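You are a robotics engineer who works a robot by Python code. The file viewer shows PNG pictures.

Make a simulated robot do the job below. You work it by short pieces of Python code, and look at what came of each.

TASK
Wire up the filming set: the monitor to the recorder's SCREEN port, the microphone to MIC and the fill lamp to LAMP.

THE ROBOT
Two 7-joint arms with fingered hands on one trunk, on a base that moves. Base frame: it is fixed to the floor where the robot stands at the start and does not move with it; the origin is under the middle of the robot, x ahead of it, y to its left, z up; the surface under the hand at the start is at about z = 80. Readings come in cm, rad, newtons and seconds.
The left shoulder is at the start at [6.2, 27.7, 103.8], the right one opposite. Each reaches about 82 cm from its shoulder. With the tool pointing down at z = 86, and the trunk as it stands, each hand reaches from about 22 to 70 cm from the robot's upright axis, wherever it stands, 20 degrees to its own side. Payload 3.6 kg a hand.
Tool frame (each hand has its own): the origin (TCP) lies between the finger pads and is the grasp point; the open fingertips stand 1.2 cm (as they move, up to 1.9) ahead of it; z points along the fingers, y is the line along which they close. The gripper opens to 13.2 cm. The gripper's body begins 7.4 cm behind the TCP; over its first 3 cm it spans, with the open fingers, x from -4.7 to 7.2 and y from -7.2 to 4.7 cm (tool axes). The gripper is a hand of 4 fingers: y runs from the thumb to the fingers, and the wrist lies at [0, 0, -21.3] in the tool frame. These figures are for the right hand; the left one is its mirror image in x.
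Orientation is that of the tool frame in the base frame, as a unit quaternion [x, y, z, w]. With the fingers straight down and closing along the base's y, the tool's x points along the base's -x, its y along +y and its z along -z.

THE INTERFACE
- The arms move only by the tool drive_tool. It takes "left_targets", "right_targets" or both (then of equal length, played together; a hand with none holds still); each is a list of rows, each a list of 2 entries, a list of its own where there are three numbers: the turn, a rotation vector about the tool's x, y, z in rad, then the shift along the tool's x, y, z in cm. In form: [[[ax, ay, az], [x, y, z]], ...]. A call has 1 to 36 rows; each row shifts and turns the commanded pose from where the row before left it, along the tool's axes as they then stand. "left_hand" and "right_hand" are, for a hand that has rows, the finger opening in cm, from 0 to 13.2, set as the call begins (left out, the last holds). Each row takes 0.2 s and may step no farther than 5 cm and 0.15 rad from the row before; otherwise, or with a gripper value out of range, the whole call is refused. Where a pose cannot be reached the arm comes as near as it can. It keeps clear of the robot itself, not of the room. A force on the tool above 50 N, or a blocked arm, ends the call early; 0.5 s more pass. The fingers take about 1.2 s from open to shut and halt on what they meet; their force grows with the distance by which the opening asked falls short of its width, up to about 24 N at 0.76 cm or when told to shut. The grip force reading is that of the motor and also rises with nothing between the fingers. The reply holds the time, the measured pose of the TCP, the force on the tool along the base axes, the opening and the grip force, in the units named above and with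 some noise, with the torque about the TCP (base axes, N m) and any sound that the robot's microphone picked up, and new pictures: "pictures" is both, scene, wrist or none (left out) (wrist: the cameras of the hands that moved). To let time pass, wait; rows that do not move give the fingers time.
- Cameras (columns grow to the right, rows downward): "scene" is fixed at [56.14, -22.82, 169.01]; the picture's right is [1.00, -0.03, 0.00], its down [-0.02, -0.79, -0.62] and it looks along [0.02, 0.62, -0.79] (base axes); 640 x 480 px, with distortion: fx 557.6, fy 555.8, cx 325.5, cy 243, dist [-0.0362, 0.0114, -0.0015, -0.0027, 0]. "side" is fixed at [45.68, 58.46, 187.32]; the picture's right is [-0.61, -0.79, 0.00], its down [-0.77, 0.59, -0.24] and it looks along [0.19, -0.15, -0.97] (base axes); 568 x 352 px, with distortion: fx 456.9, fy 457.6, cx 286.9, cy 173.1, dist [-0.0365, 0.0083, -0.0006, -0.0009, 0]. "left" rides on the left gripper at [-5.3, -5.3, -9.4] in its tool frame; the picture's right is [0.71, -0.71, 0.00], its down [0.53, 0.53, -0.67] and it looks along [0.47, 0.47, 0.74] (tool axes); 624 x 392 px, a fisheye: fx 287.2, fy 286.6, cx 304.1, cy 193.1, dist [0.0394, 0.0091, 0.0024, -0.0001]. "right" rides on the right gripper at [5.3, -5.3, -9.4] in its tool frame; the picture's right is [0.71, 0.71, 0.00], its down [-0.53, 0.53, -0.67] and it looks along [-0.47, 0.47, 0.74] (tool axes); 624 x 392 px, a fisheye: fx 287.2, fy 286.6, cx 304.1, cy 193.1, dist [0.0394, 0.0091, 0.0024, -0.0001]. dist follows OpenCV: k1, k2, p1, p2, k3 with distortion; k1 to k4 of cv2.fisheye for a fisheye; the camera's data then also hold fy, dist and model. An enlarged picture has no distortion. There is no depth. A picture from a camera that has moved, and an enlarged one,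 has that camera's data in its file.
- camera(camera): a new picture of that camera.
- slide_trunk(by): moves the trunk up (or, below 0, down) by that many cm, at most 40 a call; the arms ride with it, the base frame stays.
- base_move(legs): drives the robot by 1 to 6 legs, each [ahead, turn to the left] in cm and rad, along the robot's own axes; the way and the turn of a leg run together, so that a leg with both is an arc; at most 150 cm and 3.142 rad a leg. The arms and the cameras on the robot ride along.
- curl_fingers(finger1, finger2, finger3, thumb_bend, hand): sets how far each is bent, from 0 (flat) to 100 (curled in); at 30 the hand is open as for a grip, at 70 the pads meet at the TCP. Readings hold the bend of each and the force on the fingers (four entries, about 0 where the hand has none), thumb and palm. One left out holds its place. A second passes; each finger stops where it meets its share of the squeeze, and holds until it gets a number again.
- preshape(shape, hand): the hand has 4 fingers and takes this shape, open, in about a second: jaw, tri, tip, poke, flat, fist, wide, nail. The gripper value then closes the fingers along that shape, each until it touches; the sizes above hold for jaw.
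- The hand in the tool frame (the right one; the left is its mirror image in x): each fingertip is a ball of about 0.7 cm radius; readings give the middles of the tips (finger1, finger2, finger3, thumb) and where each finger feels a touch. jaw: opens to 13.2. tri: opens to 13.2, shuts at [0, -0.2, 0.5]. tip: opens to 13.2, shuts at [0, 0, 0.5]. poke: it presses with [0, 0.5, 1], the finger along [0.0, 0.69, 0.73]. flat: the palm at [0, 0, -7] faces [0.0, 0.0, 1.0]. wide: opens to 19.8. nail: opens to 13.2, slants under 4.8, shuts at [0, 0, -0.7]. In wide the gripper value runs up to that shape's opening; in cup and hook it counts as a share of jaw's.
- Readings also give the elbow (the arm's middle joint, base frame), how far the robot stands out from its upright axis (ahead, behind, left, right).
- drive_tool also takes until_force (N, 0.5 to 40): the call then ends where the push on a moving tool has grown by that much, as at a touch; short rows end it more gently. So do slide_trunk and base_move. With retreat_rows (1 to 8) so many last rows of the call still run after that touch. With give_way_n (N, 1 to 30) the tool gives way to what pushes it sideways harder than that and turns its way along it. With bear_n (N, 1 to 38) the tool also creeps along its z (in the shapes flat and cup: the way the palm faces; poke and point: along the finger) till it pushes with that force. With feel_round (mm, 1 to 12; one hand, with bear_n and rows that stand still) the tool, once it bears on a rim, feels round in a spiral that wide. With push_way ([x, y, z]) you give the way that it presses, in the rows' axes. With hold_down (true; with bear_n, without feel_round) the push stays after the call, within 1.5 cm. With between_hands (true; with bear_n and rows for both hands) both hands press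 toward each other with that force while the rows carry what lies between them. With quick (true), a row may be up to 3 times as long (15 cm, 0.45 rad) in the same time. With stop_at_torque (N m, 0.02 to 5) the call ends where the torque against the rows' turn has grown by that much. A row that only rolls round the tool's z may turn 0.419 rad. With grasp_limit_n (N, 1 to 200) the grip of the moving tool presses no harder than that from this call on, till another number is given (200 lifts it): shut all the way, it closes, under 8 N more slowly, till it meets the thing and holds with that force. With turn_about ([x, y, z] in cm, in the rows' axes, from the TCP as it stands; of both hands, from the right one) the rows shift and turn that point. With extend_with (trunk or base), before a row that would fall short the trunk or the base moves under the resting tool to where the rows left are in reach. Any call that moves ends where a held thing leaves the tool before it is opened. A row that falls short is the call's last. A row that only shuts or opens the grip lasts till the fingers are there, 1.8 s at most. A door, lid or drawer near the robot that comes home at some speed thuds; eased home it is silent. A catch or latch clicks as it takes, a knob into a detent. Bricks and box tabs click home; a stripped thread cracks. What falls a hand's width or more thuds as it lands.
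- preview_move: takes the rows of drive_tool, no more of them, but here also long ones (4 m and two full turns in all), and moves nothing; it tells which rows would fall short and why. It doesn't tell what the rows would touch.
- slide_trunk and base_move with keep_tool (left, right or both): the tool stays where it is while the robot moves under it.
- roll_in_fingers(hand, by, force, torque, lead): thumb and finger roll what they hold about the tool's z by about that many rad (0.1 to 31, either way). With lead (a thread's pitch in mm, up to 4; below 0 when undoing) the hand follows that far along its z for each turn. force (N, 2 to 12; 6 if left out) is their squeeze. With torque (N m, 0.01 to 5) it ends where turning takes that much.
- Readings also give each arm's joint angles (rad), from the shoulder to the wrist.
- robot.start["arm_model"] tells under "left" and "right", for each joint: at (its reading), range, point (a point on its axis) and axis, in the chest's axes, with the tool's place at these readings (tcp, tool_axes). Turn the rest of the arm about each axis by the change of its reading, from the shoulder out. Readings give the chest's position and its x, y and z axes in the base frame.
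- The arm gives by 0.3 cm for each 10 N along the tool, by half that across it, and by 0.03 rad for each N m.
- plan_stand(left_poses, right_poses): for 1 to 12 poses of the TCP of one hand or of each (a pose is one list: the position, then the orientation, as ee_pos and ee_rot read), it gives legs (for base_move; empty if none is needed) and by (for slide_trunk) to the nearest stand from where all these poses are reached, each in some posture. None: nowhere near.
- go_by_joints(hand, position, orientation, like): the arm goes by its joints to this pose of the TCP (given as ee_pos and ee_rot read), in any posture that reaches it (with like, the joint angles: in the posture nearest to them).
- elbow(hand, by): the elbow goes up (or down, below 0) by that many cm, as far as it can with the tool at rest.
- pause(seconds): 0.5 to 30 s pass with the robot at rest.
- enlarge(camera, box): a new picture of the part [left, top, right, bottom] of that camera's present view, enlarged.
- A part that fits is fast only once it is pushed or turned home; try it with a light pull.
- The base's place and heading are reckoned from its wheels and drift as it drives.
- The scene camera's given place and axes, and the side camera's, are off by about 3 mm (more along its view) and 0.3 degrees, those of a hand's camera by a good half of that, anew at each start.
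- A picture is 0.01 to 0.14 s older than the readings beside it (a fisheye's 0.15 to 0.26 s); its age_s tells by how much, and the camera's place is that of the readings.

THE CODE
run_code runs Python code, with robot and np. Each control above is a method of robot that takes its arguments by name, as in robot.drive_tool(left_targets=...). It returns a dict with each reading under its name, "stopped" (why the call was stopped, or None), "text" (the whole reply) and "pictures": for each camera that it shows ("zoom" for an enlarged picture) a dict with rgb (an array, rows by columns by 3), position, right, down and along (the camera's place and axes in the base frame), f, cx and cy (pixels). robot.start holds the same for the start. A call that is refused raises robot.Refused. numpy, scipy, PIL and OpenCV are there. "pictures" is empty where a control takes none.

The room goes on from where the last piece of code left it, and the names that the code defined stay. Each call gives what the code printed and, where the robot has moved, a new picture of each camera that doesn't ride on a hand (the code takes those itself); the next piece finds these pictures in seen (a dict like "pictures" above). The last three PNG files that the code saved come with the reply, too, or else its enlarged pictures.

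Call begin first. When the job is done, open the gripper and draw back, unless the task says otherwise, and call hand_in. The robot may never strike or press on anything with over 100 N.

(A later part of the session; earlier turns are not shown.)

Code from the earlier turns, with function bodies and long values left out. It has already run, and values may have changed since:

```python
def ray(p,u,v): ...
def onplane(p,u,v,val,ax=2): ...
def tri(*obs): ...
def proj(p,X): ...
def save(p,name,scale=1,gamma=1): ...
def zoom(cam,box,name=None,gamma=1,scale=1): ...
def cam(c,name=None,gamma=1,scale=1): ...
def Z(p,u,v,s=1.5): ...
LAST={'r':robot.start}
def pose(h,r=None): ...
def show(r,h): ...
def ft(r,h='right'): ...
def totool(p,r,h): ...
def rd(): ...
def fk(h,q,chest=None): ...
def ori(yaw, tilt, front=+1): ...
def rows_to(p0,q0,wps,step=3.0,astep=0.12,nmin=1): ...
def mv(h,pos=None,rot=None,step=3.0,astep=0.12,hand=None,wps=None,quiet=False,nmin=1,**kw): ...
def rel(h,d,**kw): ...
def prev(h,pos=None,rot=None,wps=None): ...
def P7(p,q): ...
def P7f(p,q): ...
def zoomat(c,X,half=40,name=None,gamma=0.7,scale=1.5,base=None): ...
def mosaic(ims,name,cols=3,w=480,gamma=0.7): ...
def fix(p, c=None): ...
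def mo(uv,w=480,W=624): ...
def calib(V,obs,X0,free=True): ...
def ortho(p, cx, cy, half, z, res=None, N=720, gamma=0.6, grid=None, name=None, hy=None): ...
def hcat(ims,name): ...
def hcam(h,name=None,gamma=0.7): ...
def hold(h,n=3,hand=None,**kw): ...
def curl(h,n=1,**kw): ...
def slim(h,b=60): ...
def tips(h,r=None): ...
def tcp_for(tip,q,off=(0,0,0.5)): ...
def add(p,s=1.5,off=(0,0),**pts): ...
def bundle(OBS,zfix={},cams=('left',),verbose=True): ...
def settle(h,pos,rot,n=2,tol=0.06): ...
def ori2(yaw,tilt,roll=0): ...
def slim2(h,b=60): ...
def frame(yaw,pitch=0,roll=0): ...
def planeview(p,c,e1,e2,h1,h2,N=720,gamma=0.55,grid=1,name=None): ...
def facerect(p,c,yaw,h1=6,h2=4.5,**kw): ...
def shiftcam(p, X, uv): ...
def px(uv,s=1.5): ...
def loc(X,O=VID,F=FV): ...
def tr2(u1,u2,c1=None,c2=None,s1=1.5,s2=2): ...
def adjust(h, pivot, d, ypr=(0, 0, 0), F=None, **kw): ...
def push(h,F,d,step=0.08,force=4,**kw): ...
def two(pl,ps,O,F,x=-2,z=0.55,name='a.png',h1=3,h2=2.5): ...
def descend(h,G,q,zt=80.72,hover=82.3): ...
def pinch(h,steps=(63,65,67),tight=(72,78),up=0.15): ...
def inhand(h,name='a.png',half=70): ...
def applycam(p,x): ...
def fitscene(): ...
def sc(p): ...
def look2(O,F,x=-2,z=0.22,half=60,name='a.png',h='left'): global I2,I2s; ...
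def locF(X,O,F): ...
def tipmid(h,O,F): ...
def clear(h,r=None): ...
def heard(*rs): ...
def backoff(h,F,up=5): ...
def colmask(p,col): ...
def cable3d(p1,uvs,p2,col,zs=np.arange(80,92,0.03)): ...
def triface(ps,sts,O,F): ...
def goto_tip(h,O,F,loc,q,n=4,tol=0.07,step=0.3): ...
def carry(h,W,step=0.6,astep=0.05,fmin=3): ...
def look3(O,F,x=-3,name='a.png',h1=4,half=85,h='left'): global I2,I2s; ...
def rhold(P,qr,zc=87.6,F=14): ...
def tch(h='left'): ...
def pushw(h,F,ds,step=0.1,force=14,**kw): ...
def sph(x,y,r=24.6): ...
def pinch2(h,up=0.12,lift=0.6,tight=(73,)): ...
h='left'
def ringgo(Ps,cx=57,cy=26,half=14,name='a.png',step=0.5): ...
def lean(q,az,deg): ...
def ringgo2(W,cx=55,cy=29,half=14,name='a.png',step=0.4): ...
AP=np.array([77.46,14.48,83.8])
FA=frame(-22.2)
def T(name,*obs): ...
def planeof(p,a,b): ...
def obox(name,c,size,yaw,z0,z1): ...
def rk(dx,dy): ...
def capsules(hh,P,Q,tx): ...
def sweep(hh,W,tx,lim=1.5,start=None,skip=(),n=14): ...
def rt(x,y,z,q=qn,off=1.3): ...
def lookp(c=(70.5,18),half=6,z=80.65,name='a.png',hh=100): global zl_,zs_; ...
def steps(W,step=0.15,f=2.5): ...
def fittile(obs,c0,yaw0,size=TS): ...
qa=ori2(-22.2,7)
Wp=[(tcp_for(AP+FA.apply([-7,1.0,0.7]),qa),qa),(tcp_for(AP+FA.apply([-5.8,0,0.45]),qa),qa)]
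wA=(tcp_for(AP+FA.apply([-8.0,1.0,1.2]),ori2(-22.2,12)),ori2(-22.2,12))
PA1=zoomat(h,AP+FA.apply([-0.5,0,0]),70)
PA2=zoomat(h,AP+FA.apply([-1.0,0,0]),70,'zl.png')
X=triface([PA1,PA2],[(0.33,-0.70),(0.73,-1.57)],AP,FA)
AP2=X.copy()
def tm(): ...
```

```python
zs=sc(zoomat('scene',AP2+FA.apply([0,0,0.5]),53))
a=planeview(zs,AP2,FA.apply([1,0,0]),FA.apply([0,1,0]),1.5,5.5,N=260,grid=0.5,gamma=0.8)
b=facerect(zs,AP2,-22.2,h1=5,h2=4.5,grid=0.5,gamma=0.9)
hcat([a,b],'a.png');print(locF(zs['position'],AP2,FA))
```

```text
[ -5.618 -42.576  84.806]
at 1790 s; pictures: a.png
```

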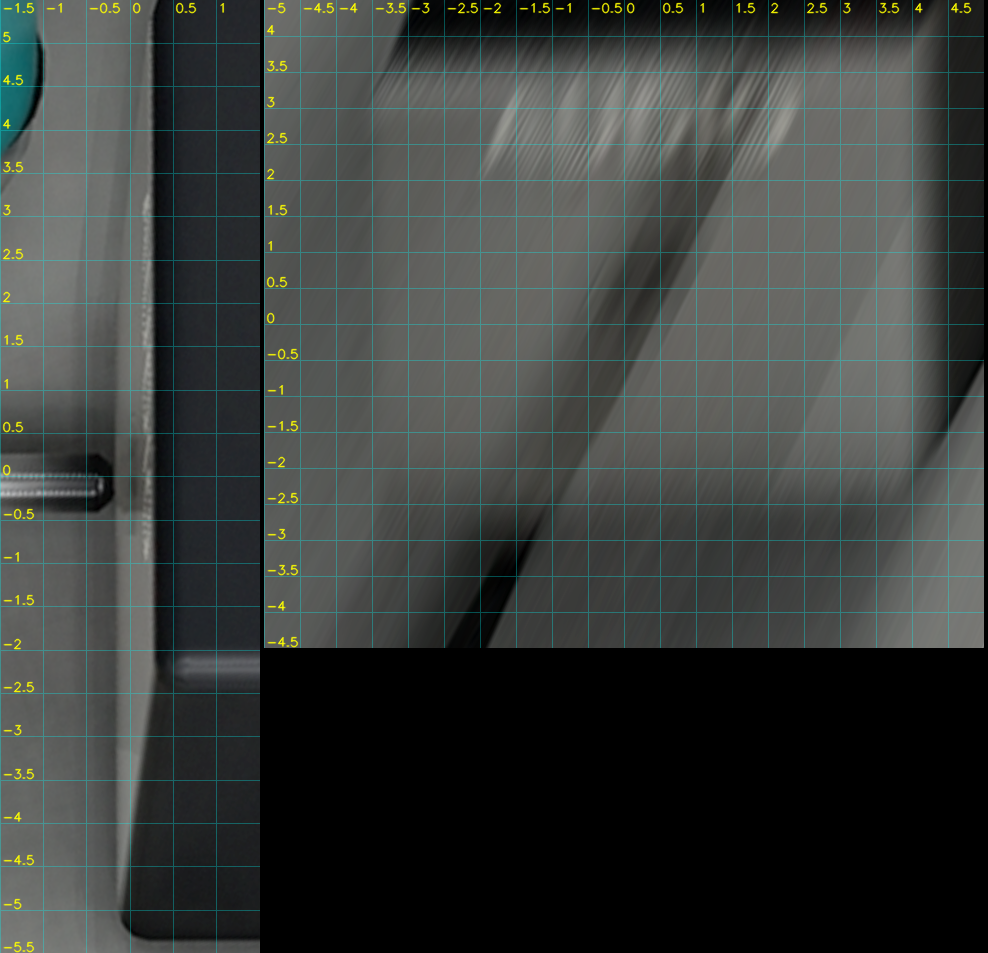

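```python
r=adjust(h,pose(h)[0],[0,-0.02,0.14],F=FA);print(tm())
r=push(h,FA,[0.7,0,0],step=0.07,force=3.5);print(tm())
look3(AP2,FA,x=-2.0,h1=3,half=60)
```

```text
err [-0.233 -0.097  0.12 ] [ 0. -0. -0.] F [-0.558 -0.379 -0.05 ] None
[-4.887 -0.045  0.477]
moved [ 0.8    0.078 -0.1  ] Fstop [-0.189  0.463  0.4  ] F [ 0.196 -0.082 -0.22 ] fing [7.0, 0.0, 6.7, 0.0, 0.0, 0.1]  []
[-4.087  0.033  0.377]
tips [-4.087  0.033  0.377]
at 1793 s; pictures: scene, side, a.png
```

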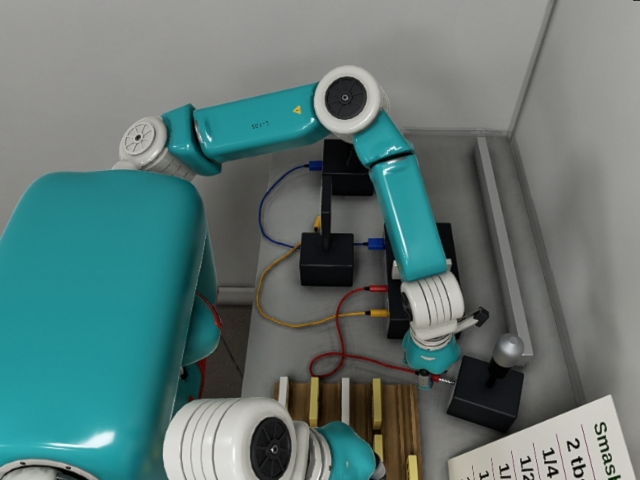

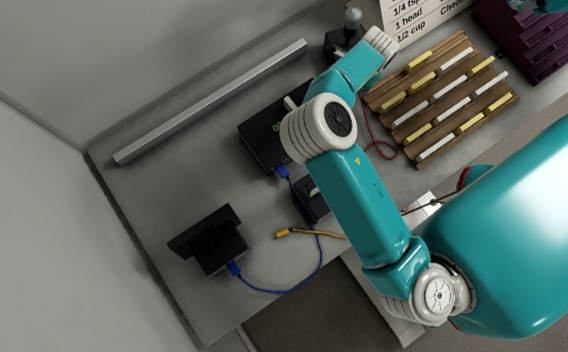

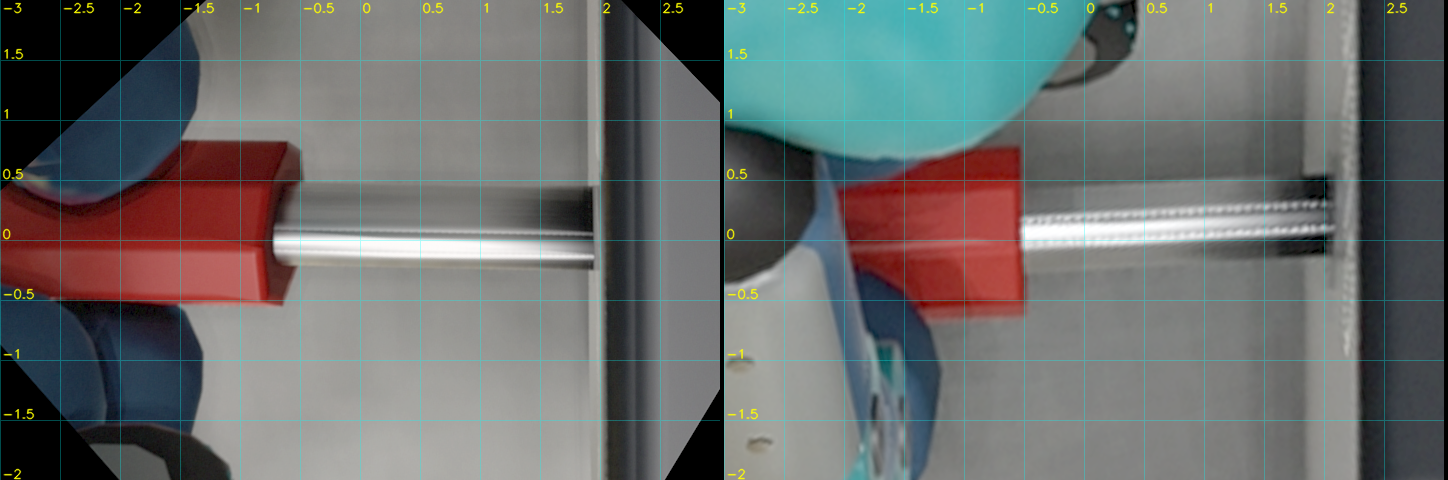

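```python
r=push(h,FA,[0.1,0.05,0.28],step=0.07,force=4);print(tm())
look3(AP2,FA,x=-2.0,h1=3,half=60,name='b.png')
r=push(h,FA,[0.7,0,0],step=0.07,force=4);print(tm())
look3(AP2,FA,x=-2.0,h1=3,half=60)
```

```text
moved [ 0.162 -0.053  0.16 ] Fstop [-0.278 -0.113  0.4  ] F [0.055 0.314 0.04 ] fing [6.9, 0.0, 6.7, 0.1, 0.0, 0.0]  []
[-3.925 -0.019  0.537]
tips [-3.925 -0.019  0.537]
moved [0.57 0.06 0.16] Fstop [-4.123  0.046  0.5  ] F [-3.858  0.111 -0.01 ] fing [6.8, 0.0, 6.6, 0.1, 0.0, 0.0]  []
[-3.356  0.04   0.697]
tips [-3.356  0.04   0.697]
at 1798 s; pictures: scene, side, b.png, a.png
```

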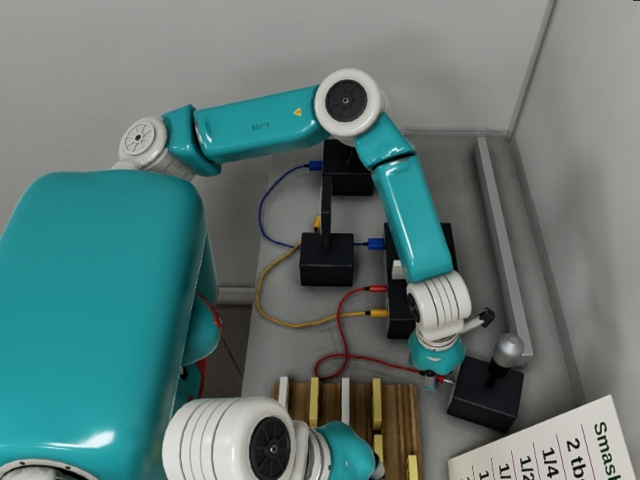

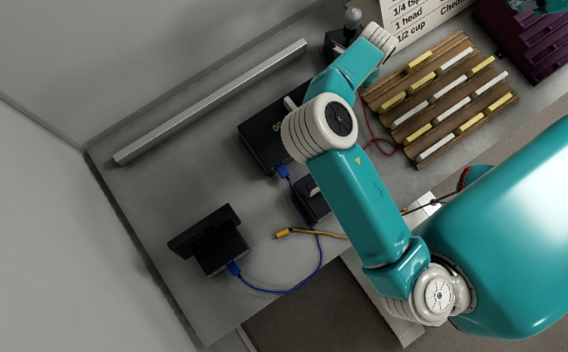

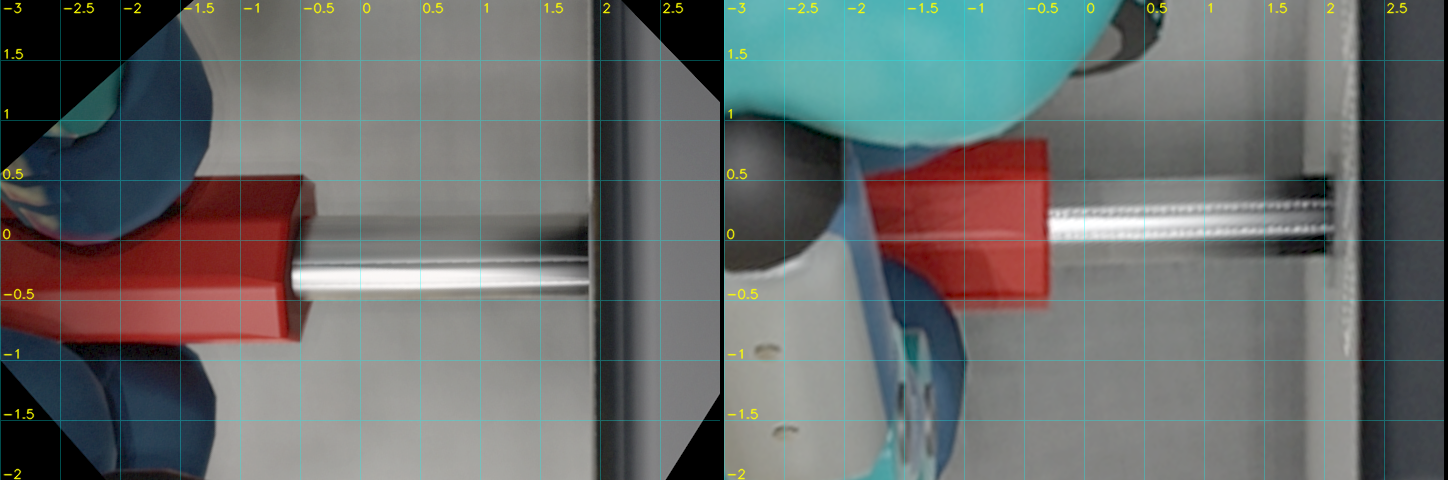

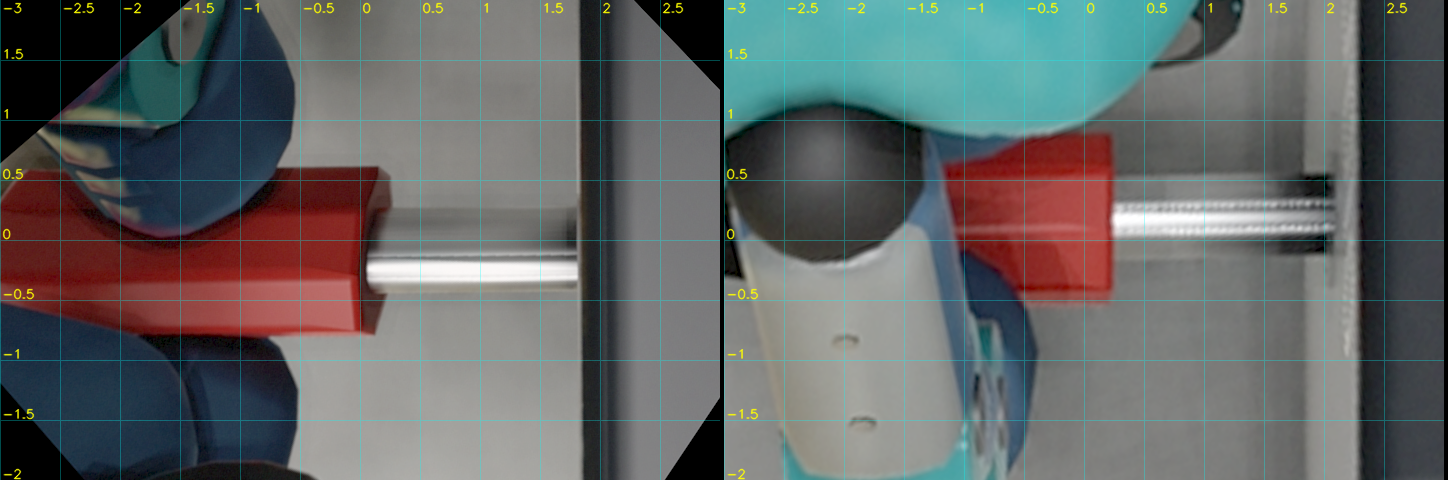

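```python
for i in range(2):
    r=pushw(h,FA,[[0.5,0,0]],step=0.07,force=5);print(tm())
    if r['stopped']: break
look3(AP2,FA,x=-2.0,h1=3,half=60)
```

```text
moved [ 0.509 -0.03   0.04 ] Fstop [-4.302  1.808  1.1  ] F [-4.487  1.334  1.52 ] fing [7.4, 0.1, 6.3]  [] ['left_touch: [[-0.66, -0.01, 0.65], -, [0.61, 0.05, 0.68], -]']
[-2.822  0.027  0.78 ]
moved [ 0.157  0.118 -0.03 ] Fstop [-6.209  0.922  2.9  ] F [-6.263  0.684  2.08 ] fing [7.9, 0.1, 6.6]  [] ['left_touch: [[-0.58, -0.05, 0.72], -, [0.66, 0.03, 0.74], -]']
[-2.667  0.145  0.75 ]
tips [-2.667  0.145  0.75 ]
at 1803 s; pictures: scene, side, a.png
```

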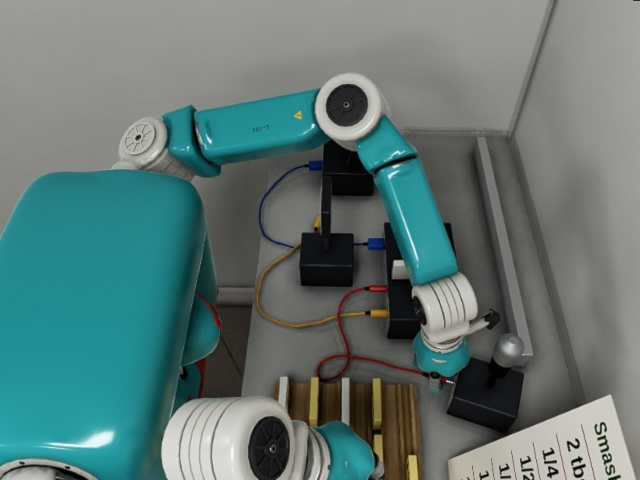

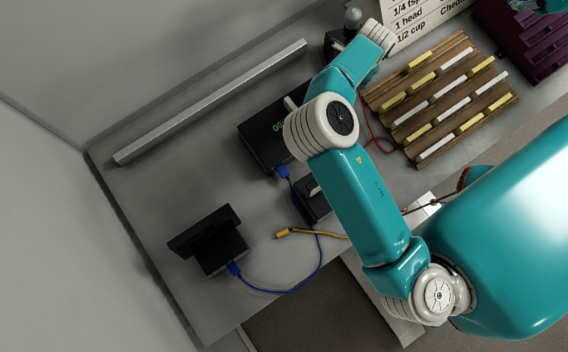

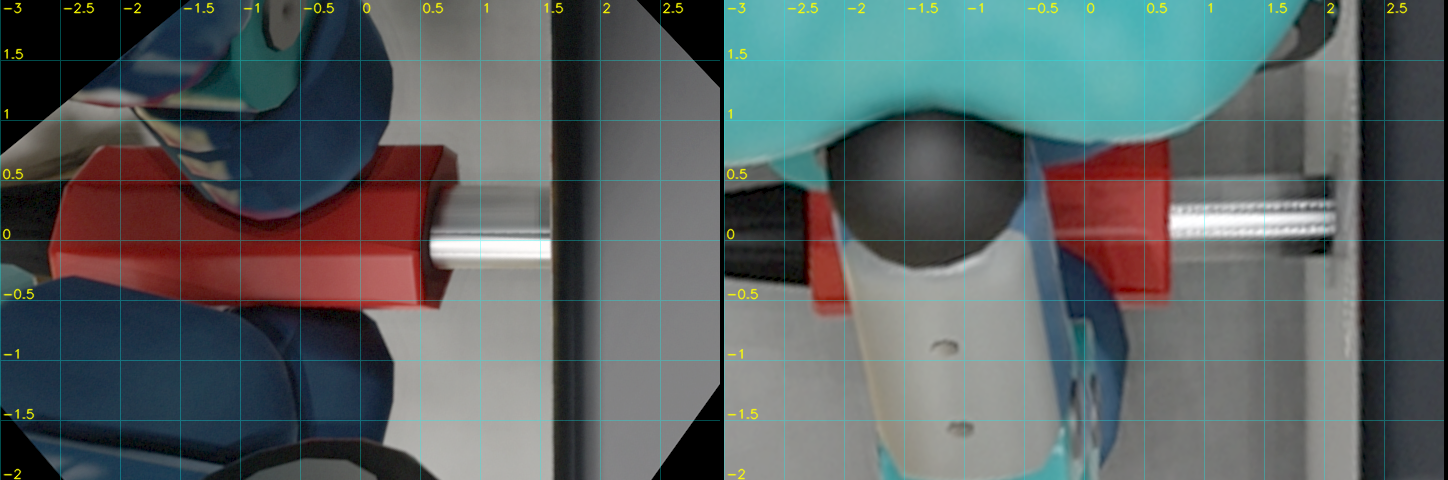

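```python
r=pushw(h,FA,[[0.1,0.02,0.1]],step=0.05,force=5);print(tm())
for i in range(2):
    f=FA.inv().apply(LAST['r'][h+'_mean force'])
    r=pushw(h,FA,[[0.55,0.02*f[1],0.04*f[2]+0.03]],step=0.07,force=6);print(tm())
    if r['stopped']: break
look3(AP2,FA,x=-2.0,h1=3,half=60)
```

```text
moved [ 0.508 -0.214  0.32 ] Fstop [-4.068  0.176  3.9  ] F [-3.44   0.411  3.24 ] fing [6.6, 0.0, 6.2]  [] ['left_touch: [[-0.52, 0.03, 0.87], -, [0.52, 0.0, 0.73], -]']
[-2.197 -0.088  1.156]
moved [0.406 0.09  0.12 ] Fstop [-4.812  0.412  4.4  ] F [-4.553  0.993  4.98 ] fing [7.4, 0.0, 6.2]  [] ['left_touch: [[-0.54, 0.19, 1.05], -, [0.54, 0.23, 1.19], -]']
[-1.774  0.121  1.258]
moved [0.703 0.049 0.34 ] Fstop [-1.476  1.234  2.4  ] F [-2.156  1.075  3.46 ] fing [5.5, 0.0, 4.6]  [] ['left_touch: [[-0.51, 0.43, 1.08], -, [0.5, 0.45, 1.17], -]']
[-1.039  0.184  1.713]
tips [-1.039  0.184  1.713]
at 1810 s; pictures: scene, side, a.png
```

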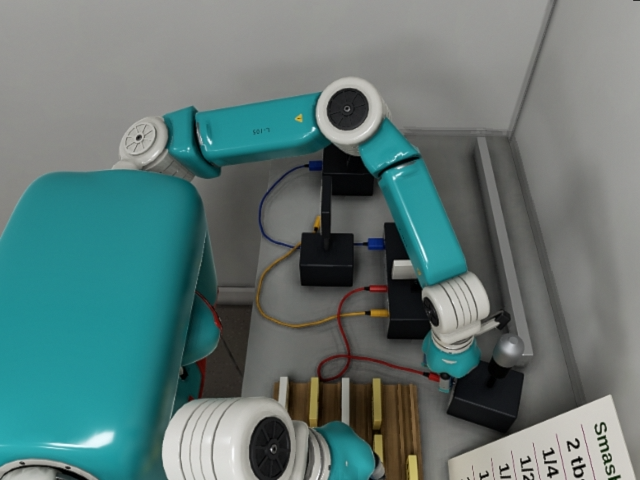

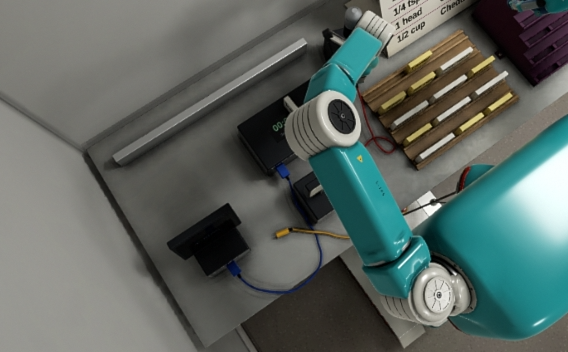

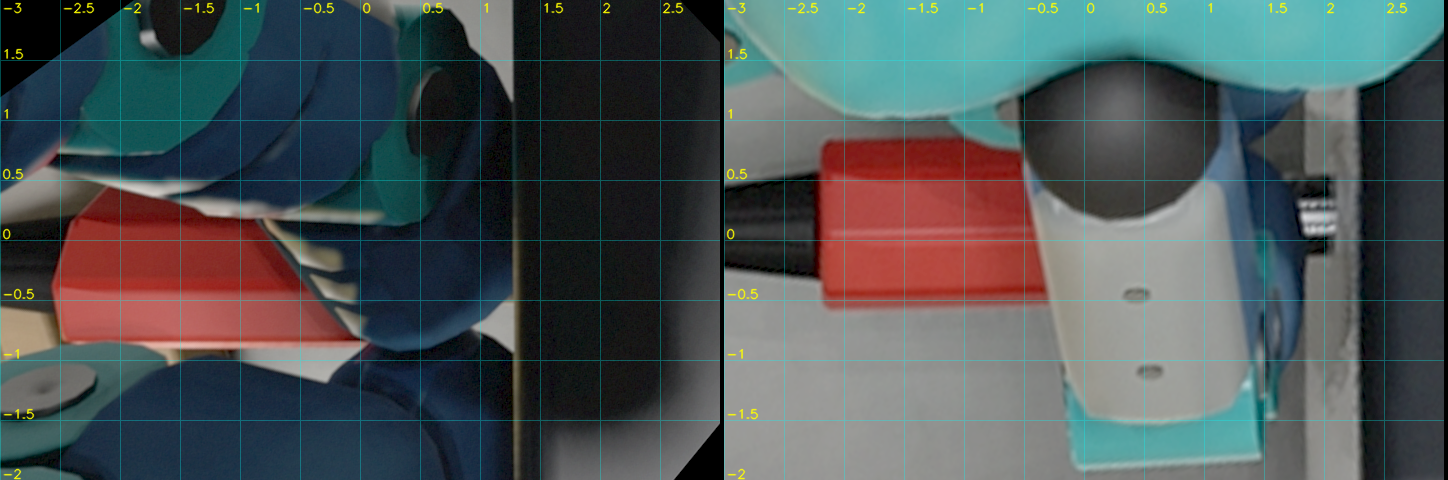

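```python
r=curl(h,1,finger1=63,finger3=63);print(r[h+'_finger forces'])
r=push(h,FA,[-1.5,0,1.2],step=0.3,force=4);print(tm())
def at(x,y,z,q=None): q=q or qa; return (tcp_for(AP2+FA.apply([x,y,z]),q),q)
sweep(h,[at(-6.3,0.03,2.8),at(-6.3,0.03,0.3),at(-4.5,0.03,0.6)],0.72,lim=2)
ok=steps([at(-6.3,0.03,2.8)],step=0.5,f=3)
curl(h,2,finger1=72.5,finger3=72.5);ft(LAST['r'],h)
goto_tip(h,AP2,FA,[-6.3,0.03,2.0],qa)
look3(AP2,FA,x=-4.0,h1=4,half=85)
```

```text
[0.0, 0.0, 0.0, 0.0, 0.1, 0.1]
moved [-1.488  0.127  1.16 ] Fstop [-0.429  0.257 -0.3  ] F [ 0.131  0.075 -0.34 ] fing [0.1, 0.0, 0.0, 0.0, 0.0, 0.0]  []
[-2.524  0.158  2.438]
sweep ['w0:tipR-micbase 1.78', 'w1:tipR-railR 1.72', 'w2:tipR-railR 1.72', 'w2:th-micbase 1.99']
[[71.99, 18.51, 86.3], [70.68, 15.07, 86.29]] [0.36, -0.1, -0.13] [0.0, 0.0, 0.0]  []
fingers [[-0.62, 0.0, 0.42], [0.04, -0.53, -2.19], [0.66, 0.0, 0.41], [-0.07, 2.35, -3.72]] [71.0, 87.0, 71.0, 100.0] 3.37 [0.1, 0.0, 0.0, 0.1, 0.0, 0.0] 0.0
tip at [-6.554 -0.165  2.209] tries 4
tips [-6.564 -0.185  2.293]
at 1824 s; pictures: scene, side, a.png
```

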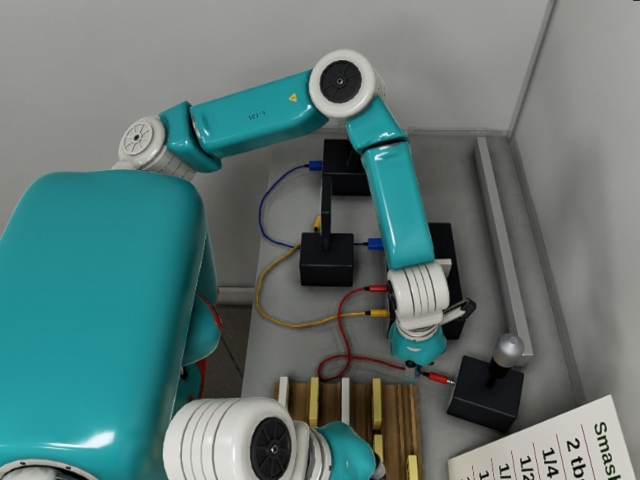

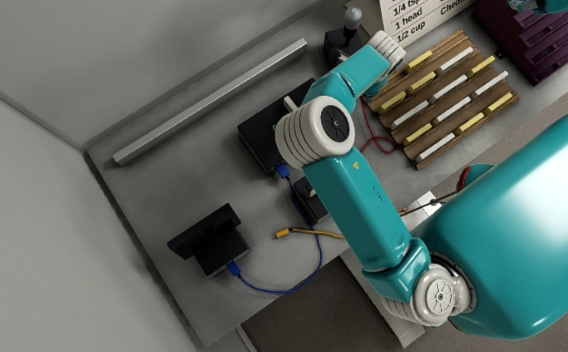

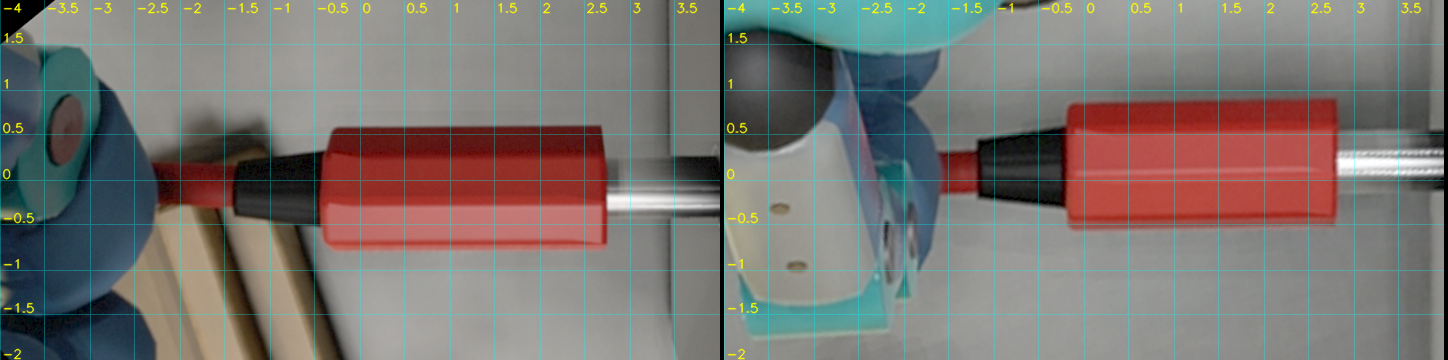

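```python
ok=steps([at(-6.45,0.02,1.2)],step=0.15,f=3)
goto_tip(h,AP2,FA,[-6.45,0.02,0.1],qa,n=3,tol=0.1,step=0.12);print(tm(),LAST['r'][h+'_mean force'],tch(h))
look3(AP2,FA,x=-4.0,h1=4,half=85,name='b.png')
r=pushw(h,FA,[[0.6,0,0]],step=0.06,force=2);print(tm())
look3(AP2,FA,x=-4.0,h1=4,half=85)
```

```text
[[71.61, 17.52, 84.75], [71.13, 16.33, 84.75]] [-0.15, 0.1, 0.07] [0.0, 0.0, 0.0]  []
tip at [-6.515 -0.181  0.139] tries 3
[-6.566 -0.206  0.228] [1.88, 0.17, 2.29] []
tips [-6.566 -0.206  0.228]
t=1834.0 left pos [71.33 16.88 84.13] z [ 0.11  -0.046 -0.993] y [-0.92   0.374 -0.12 ] F [-0.7, 0.7, 1.6] w 3.33 g 0.1 elb [61.09, 40.78, 120.64] stop stopped in row 6 (left hand): the force on the tool changed by as much as was asked; the commanded pose now lies on the row's line, as far along as the tool got
moved [0.142 0.209 0.01 ] Fstop [-0.913  0.384  1.6  ] F [-0.031  0.711  2.62 ] fing [0.0, 0.1, 0.0] stopped in row 6 (left hand): the force on the tool changed by as much as w [] []
[-6.424  0.003  0.238]
tips [-6.424  0.003  0.238]
at 1834 s; pictures: scene, side, b.png, a.png
```

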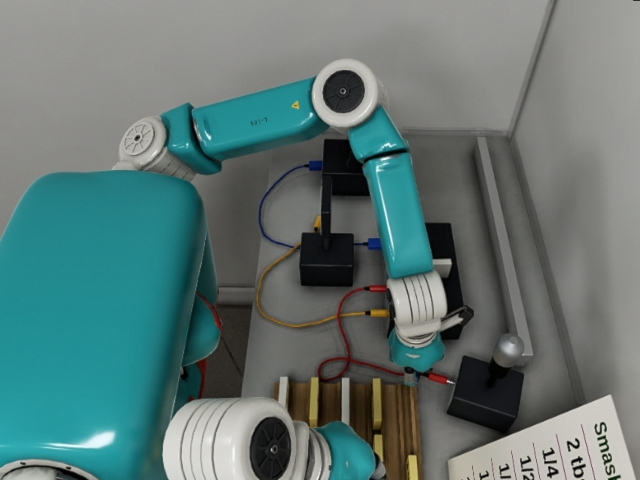

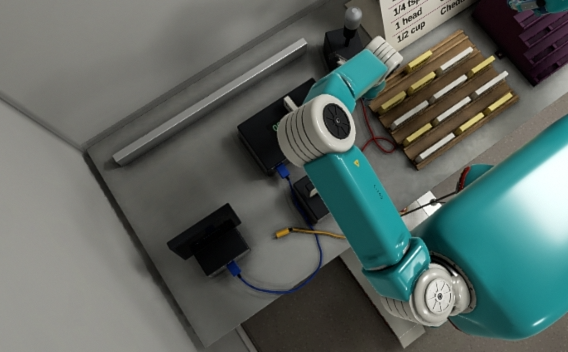

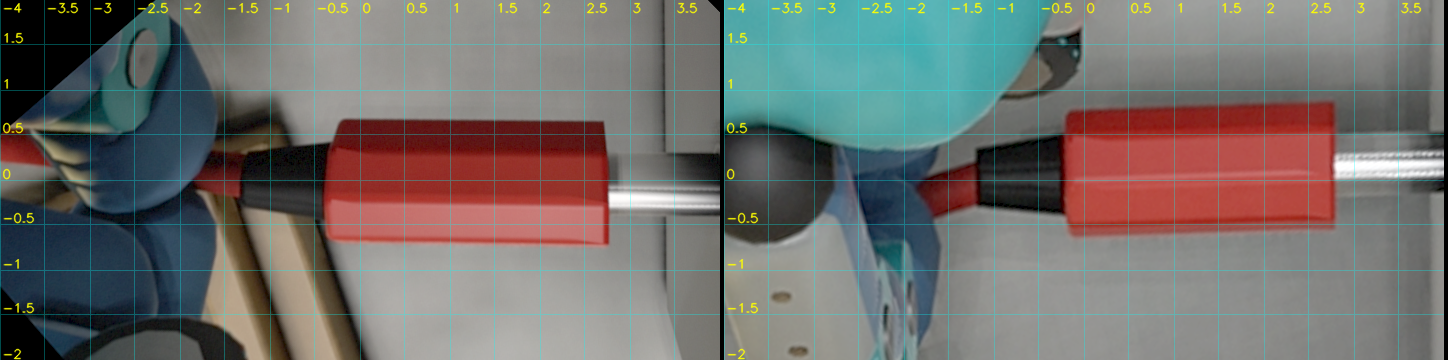

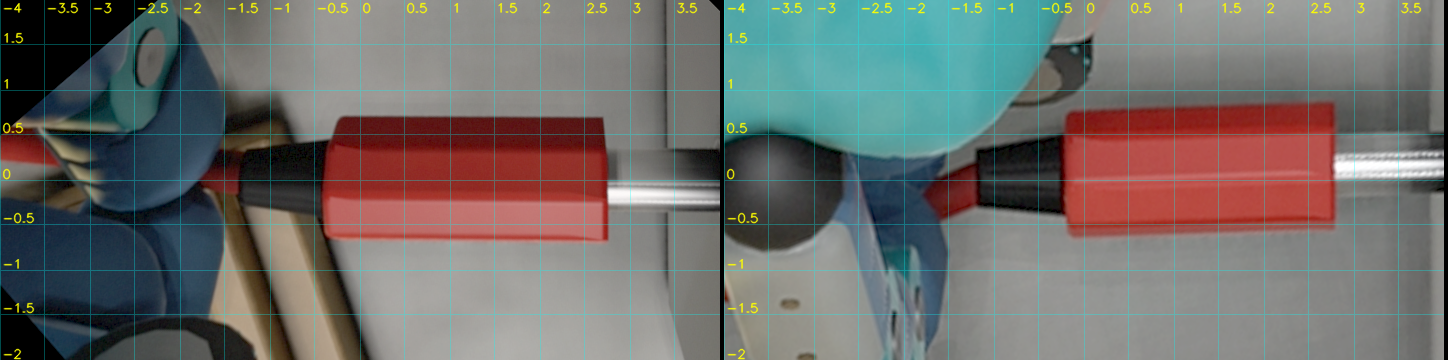

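```python
r=pushw(h,FA,[[0.6,0,-0.03]],step=0.06,force=4.5);print(tm())
look3(AP2,FA,x=-4.0,h1=4,half=85,name='b.png')
r=pushw(h,FA,[[0.25,0,0.18],[0.35,0,0.02]],step=0.06,force=6);print(tm())
look3(AP2,FA,x=-3.0,h1=4,half=85)
```

```text
t=1837.2 left pos [71.46 16.69 84.  ] z [ 0.106 -0.044 -0.993] y [-0.92   0.375 -0.115] F [-2.2, 1.6, 1.5] w 3.32 g 0.1 elb [61.18, 41.27, 120.28] stop stopped in row 11 (left hand): the force on the tool changed by as much as was asked; the commanded pose now lies on the row's line, as far along as the tool got
moved [ 0.192 -0.127 -0.13 ] Fstop [-2.641  0.65   1.5  ] F [-3.19   0.221  1.69 ] fing [0.0, 0.0, 0.0] stopped in row 11 (left hand): the force on the tool changed by as much as  [] []
[-6.234 -0.123  0.108]
tips [-6.234 -0.123  0.108]
moved [ 0.273 -0.007  0.22 ] Fstop [-7.896  0.558 -0.1  ] F [-6.755 -0.359 -0.49 ] fing [0.0, 0.0, 0.0]  [] []
[-5.963 -0.13   0.328]
tips [-5.963 -0.13   0.328]
at 1841 s; pictures: scene, side, b.png, a.png
```

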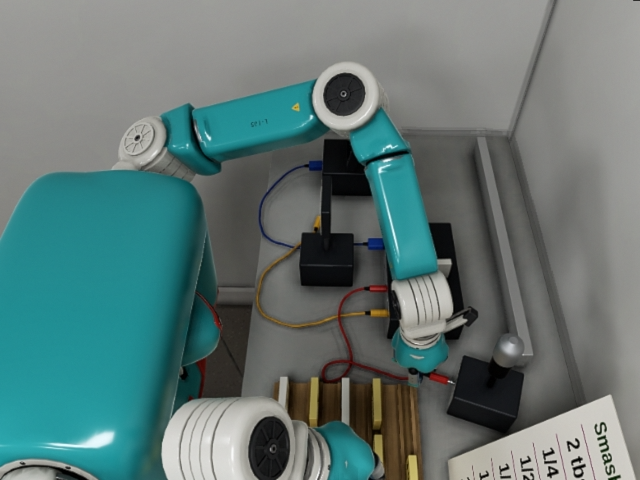

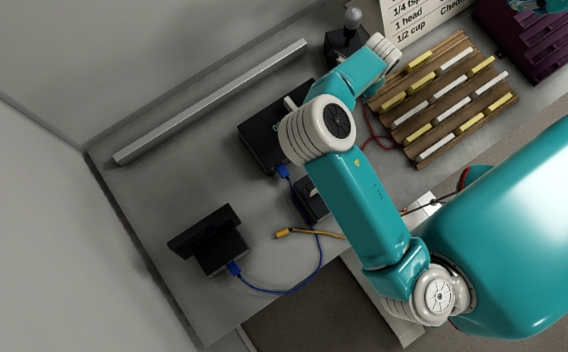

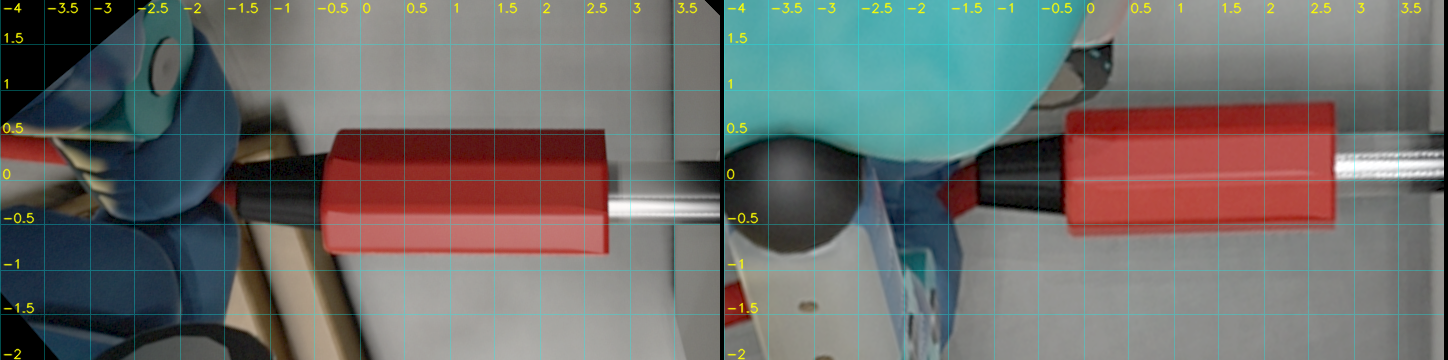

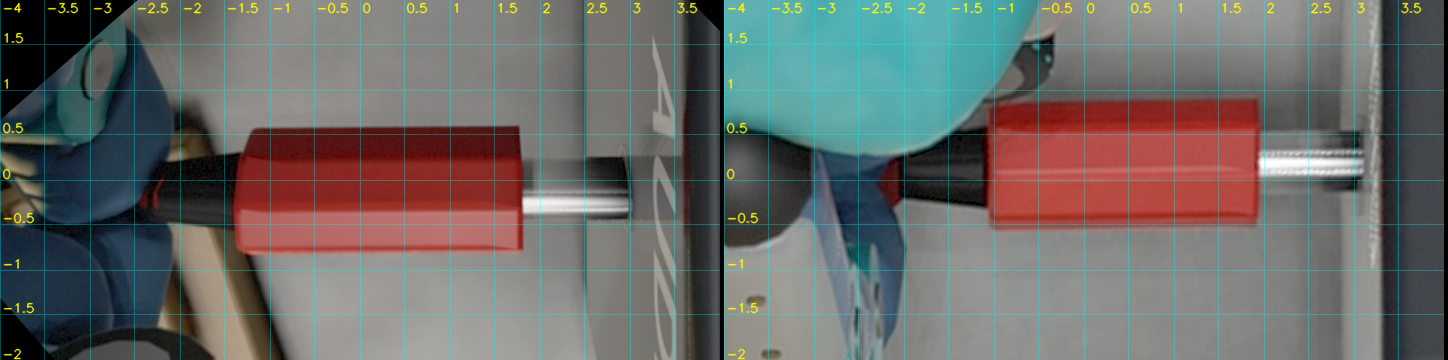

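```python
r=pushw(h,FA,[[0.7,0.05,0.04]],step=0.07,force=6);print(tm())
look3(AP2,FA,x=-3.0,h1=4,half=85)
```

```text
moved [ 0.588 -0.117 -0.1  ] Fstop [-9.604  0.509  0.6  ] F [-9.092  0.232 -0.61 ] fing [0.7, 0.1, 0.0]  [] ['left_touch: [[-0.38, -0.5, 0.41], -, -, -]']
[-5.388 -0.242  0.247]
tips [-5.388 -0.242  0.247]
at 1844 s; pictures: scene, side, a.png
```

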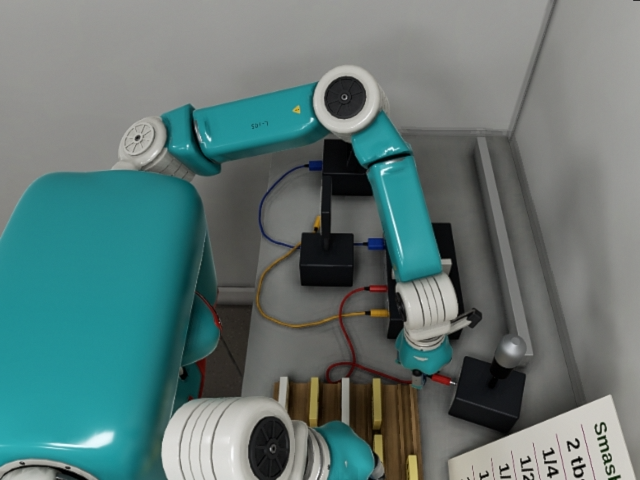

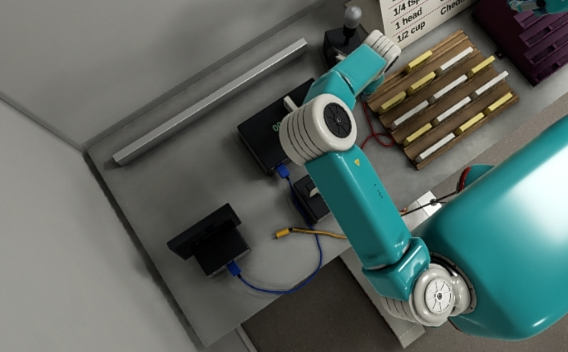

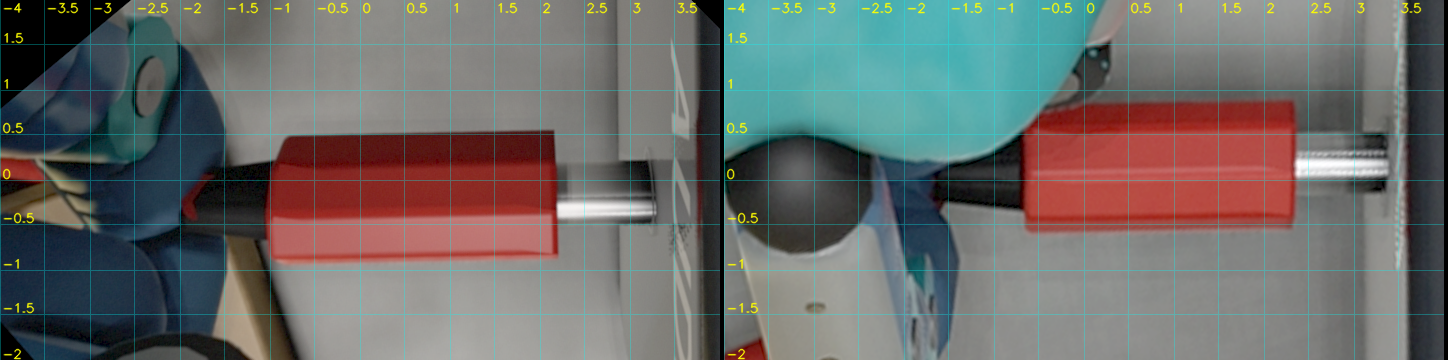

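```python
r=push(h,FA,[-0.15,0.05,0.03],step=0.1,force=30);print(tm())
MCc=np.array([81.95,12.65])+FA.apply([0.27,0,0])[:2]
obox('micbase',MCc,(9.7,7.7),-22.2,80,86.7);obox('michead',MCc,(3.3,3.3),0,91.5,101.4);obox('micstem',MCc,(1.2,1.2),0,86,92)
def handgap(Pr,Qr,Pl,Ql,tr=0.72,tl=0.72):
    best=(99,)
    t=np.linspace(0,1,5)[:,None]
    for n1,a1,b1,r1 in capsules('right',Pr,Qr,tr):
        for n2,a2,b2,r2 in capsules('left',Pl,Ql,tl):
            d=np.linalg.norm((a1+t*(b1-a1))[:,None]-(a2+t*(b2-a2))[None],axis=2).min()-r1-r2
            if d<best[0]: best=(round(d,2),n1,n2)
    return best
Pl,Ql=at(-4.0,0,0.3)
HP=MCc+FA.apply([-1.5,-2.7,0])[:2];print(HP)
for yw,tl in ((60,35),(50,35),(60,42),(70,35),(45,42)):
    q=ori2(yw,tl);P=tcp_for([*HP,87.55],q);print(yw,tl,handgap(P,q,Pl,Ql))
    sweep('right',[(P,q)],0.72,start=(P+q.apply([0,0,-8])+np.array([0,0,2]),q),lim=2.5)
ortho(sc(zoomat('scene',[64,17,82],70)),64,18,10,81,name='o1.png')
```

```text
moved [-0.063  0.05   0.   ] Fstop [-7.241 -0.255 -0.4  ] F [-7.767  0.135 -0.54 ] fing [0.0, 0.0, 0.0, 0.0, 0.0, 0.1]  []
[-5.417 -0.217  0.251]
[79.791 10.615]
60 35 (np.float64(1.87), 'proxL', 'body')
sweep ['w0:body-sign5 1.18', 'w0:cam-sign8 1.95', 'w0:th-michead -0.08', 'w0:body-sign4 1.21', 'w0:cam-sign7 1.40', 'w0:f2-sign3 2.31', 'w0:tipL-micbase -0.03', 'w0:tipR-micstem 1.18', 'w0:f2-sign2 1.93', 'w0:cam-sign6 2.01']
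50 35 (np.float64(1.14), 'proxL', 'body')
sweep ['w0:body-sign5 2.12', 'w0:th-michead -0.08', 'w0:proxR-sign4 1.66', 'w0:cam-sign7 1.38', 'w0:tipL-micbase -0.03', 'w0:tipR-micstem 1.33', 'w0:cam-sign6 1.46', 'w0:cam-sign8 2.43']
60 42 (np.float64(2.27), 'proxL', 'body')
sweep ['w0:body-sign5 1.20', 'w0:proxR-sign4 0.75', 'w0:cam-sign7 0.71', 'w0:cam-sign8 1.92', 'w0:th-michead 0.40', 'w0:body-sign3 1.65', 'w0:tipL-micbase -0.03', 'w0:f2-sign2 1.60', 'w0:cam-sign6 0.81', 'w0:tipR-micstem 1.18']
70 35 (np.float64(2.57), 'proxL', 'body')
sweep ['w0:body-sign6 1.47', 'w0:body-sign5 0.46', 'w0:cam-sign8 1.62', 'w0:th-michead -0.07', 'w0:body-sign4 0.21', 'w0:f2-sign3 1.19', 'w0:cam-sign7 1.75', 'w0:tipR-micstem 1.03', 'w0:tipL-micbase -0.03', 'w0:f2-sign2 1.44']
45 42 (np.float64(1.13), 'proxL', 'body')
sweep ['w0:proxR-sign4 1.55', 'w0:th-michead 0.44', 'w0:tipL-micbase -0.03', 'w0:cam-sign7 1.58', 'w0:proxR-sign3 2.11', 'w0:cam-sign6 0.82', 'w0:tipR-micstem 1.40', 'w0:cam-sign5 2.23']
at 1846 s; pictures: scene, side, o1.png
```

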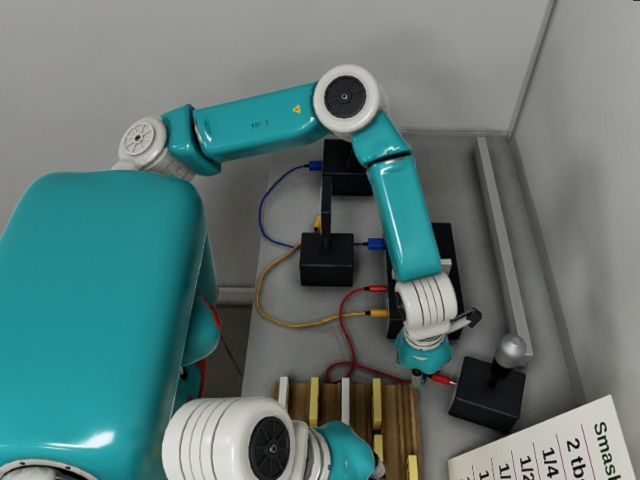

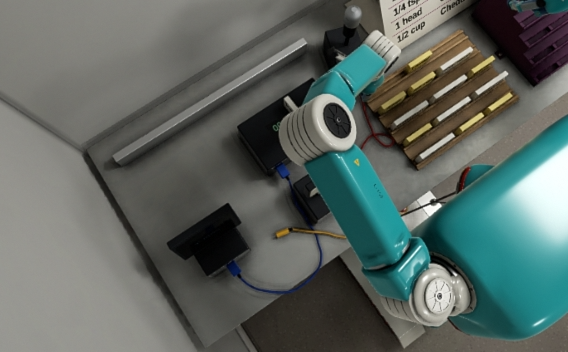

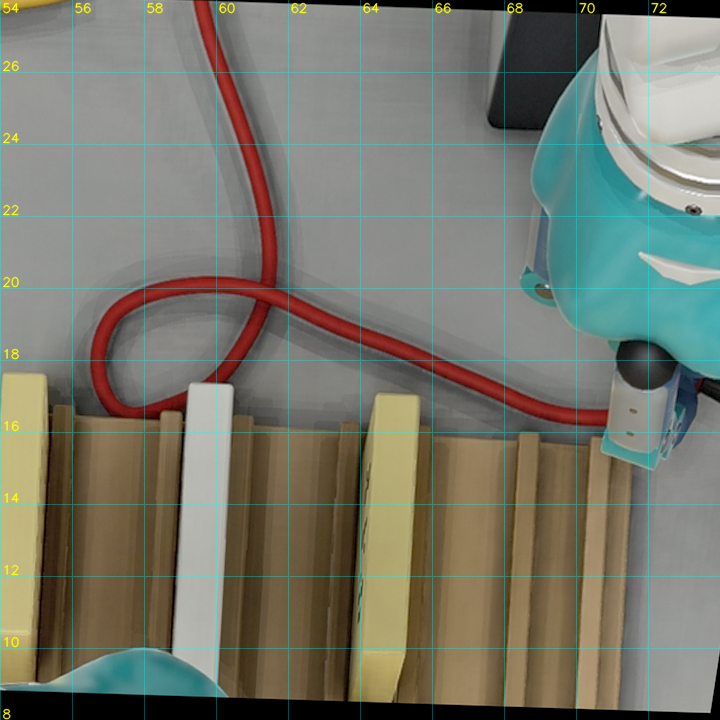

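```python
qr=ori2(70,28)
zs=sc(zoomat('scene',[82,12.5,98],55,'z.png'))
WRm=[([68,0,114],ori2(45,28)),(tcp_for([*MCc,108],qr),qr),(tcp_for([*MCc,103.6],qr),qr)]
print([handgap(np.array(w[0],float),w[1],Pl,Ql) for w in WRm])
sweep('right',WRm,0.72,lim=4)
r=prev('right',wps=WRm+[(tcp_for([*MCc,101.8],qr),qr)])
if 'every row' in r['text']:
    for w in WRm:
        r=mv('right',*w,step=1.2 if w is not WRm[-1] else 0.5,astep=0.07,until_force=3,quiet=True);clear('right')
        if r['stopped']: break
    settle('right',*WRm[-1]);print(tips('right'),tm(),LAST['r']['left_mean force'])
    zs2=sc(zoomat('scene',[82,12.5,101],55,'z2.png'));zd=zoomat('side',[82,12.5,101],48,'zd.png')
```

```text
[(np.float64(11.76), 'tipL', 'wrist'), (np.float64(3.8), 'proxL', 'wrist'), (np.float64(2.14), 'proxL', 'wrist')]
sweep ['w2:tipL-michead 1.32']
every row is in reach
right fingertips at the last pose, as now bent (base frame): [[82.9, 12.4, 101.8], [82.0, 11.9, 104.5], [81.6, 12.8, 101.8], [80.9, 8.7, 104.5]]
   clear []
   clear ['elbow-purple2:4.8', 'hand-sign:3.5']
   clear ['upper-purple2:3.8', 'elbow-purple2:1.8', 'fore-sign:5.8', 'fore-purple2:4.1', 'hand-mic:5.4', 'hand-sign:1.0']
t=1863.6 right pos [ 82.08  12.25 104.13] z [ 0.163  0.446 -0.88 ] y [-0.298 -0.828 -0.475] F [0.0, 0.3, -0.7] w 3.54 g 0.0 elb [59.88, -16.95, 113.43] stop None
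[[ 82.76   12.218 103.717]
 [ 81.877  11.669 106.388]
 [ 81.49   12.644 103.687]
 [ 80.732   8.675 106.284]] [-5.33  -0.125  0.284] [-6.52, 2.57, -0.24]
at 1864 s; pictures: scene, side, z.png, z2.png, zd.png
```

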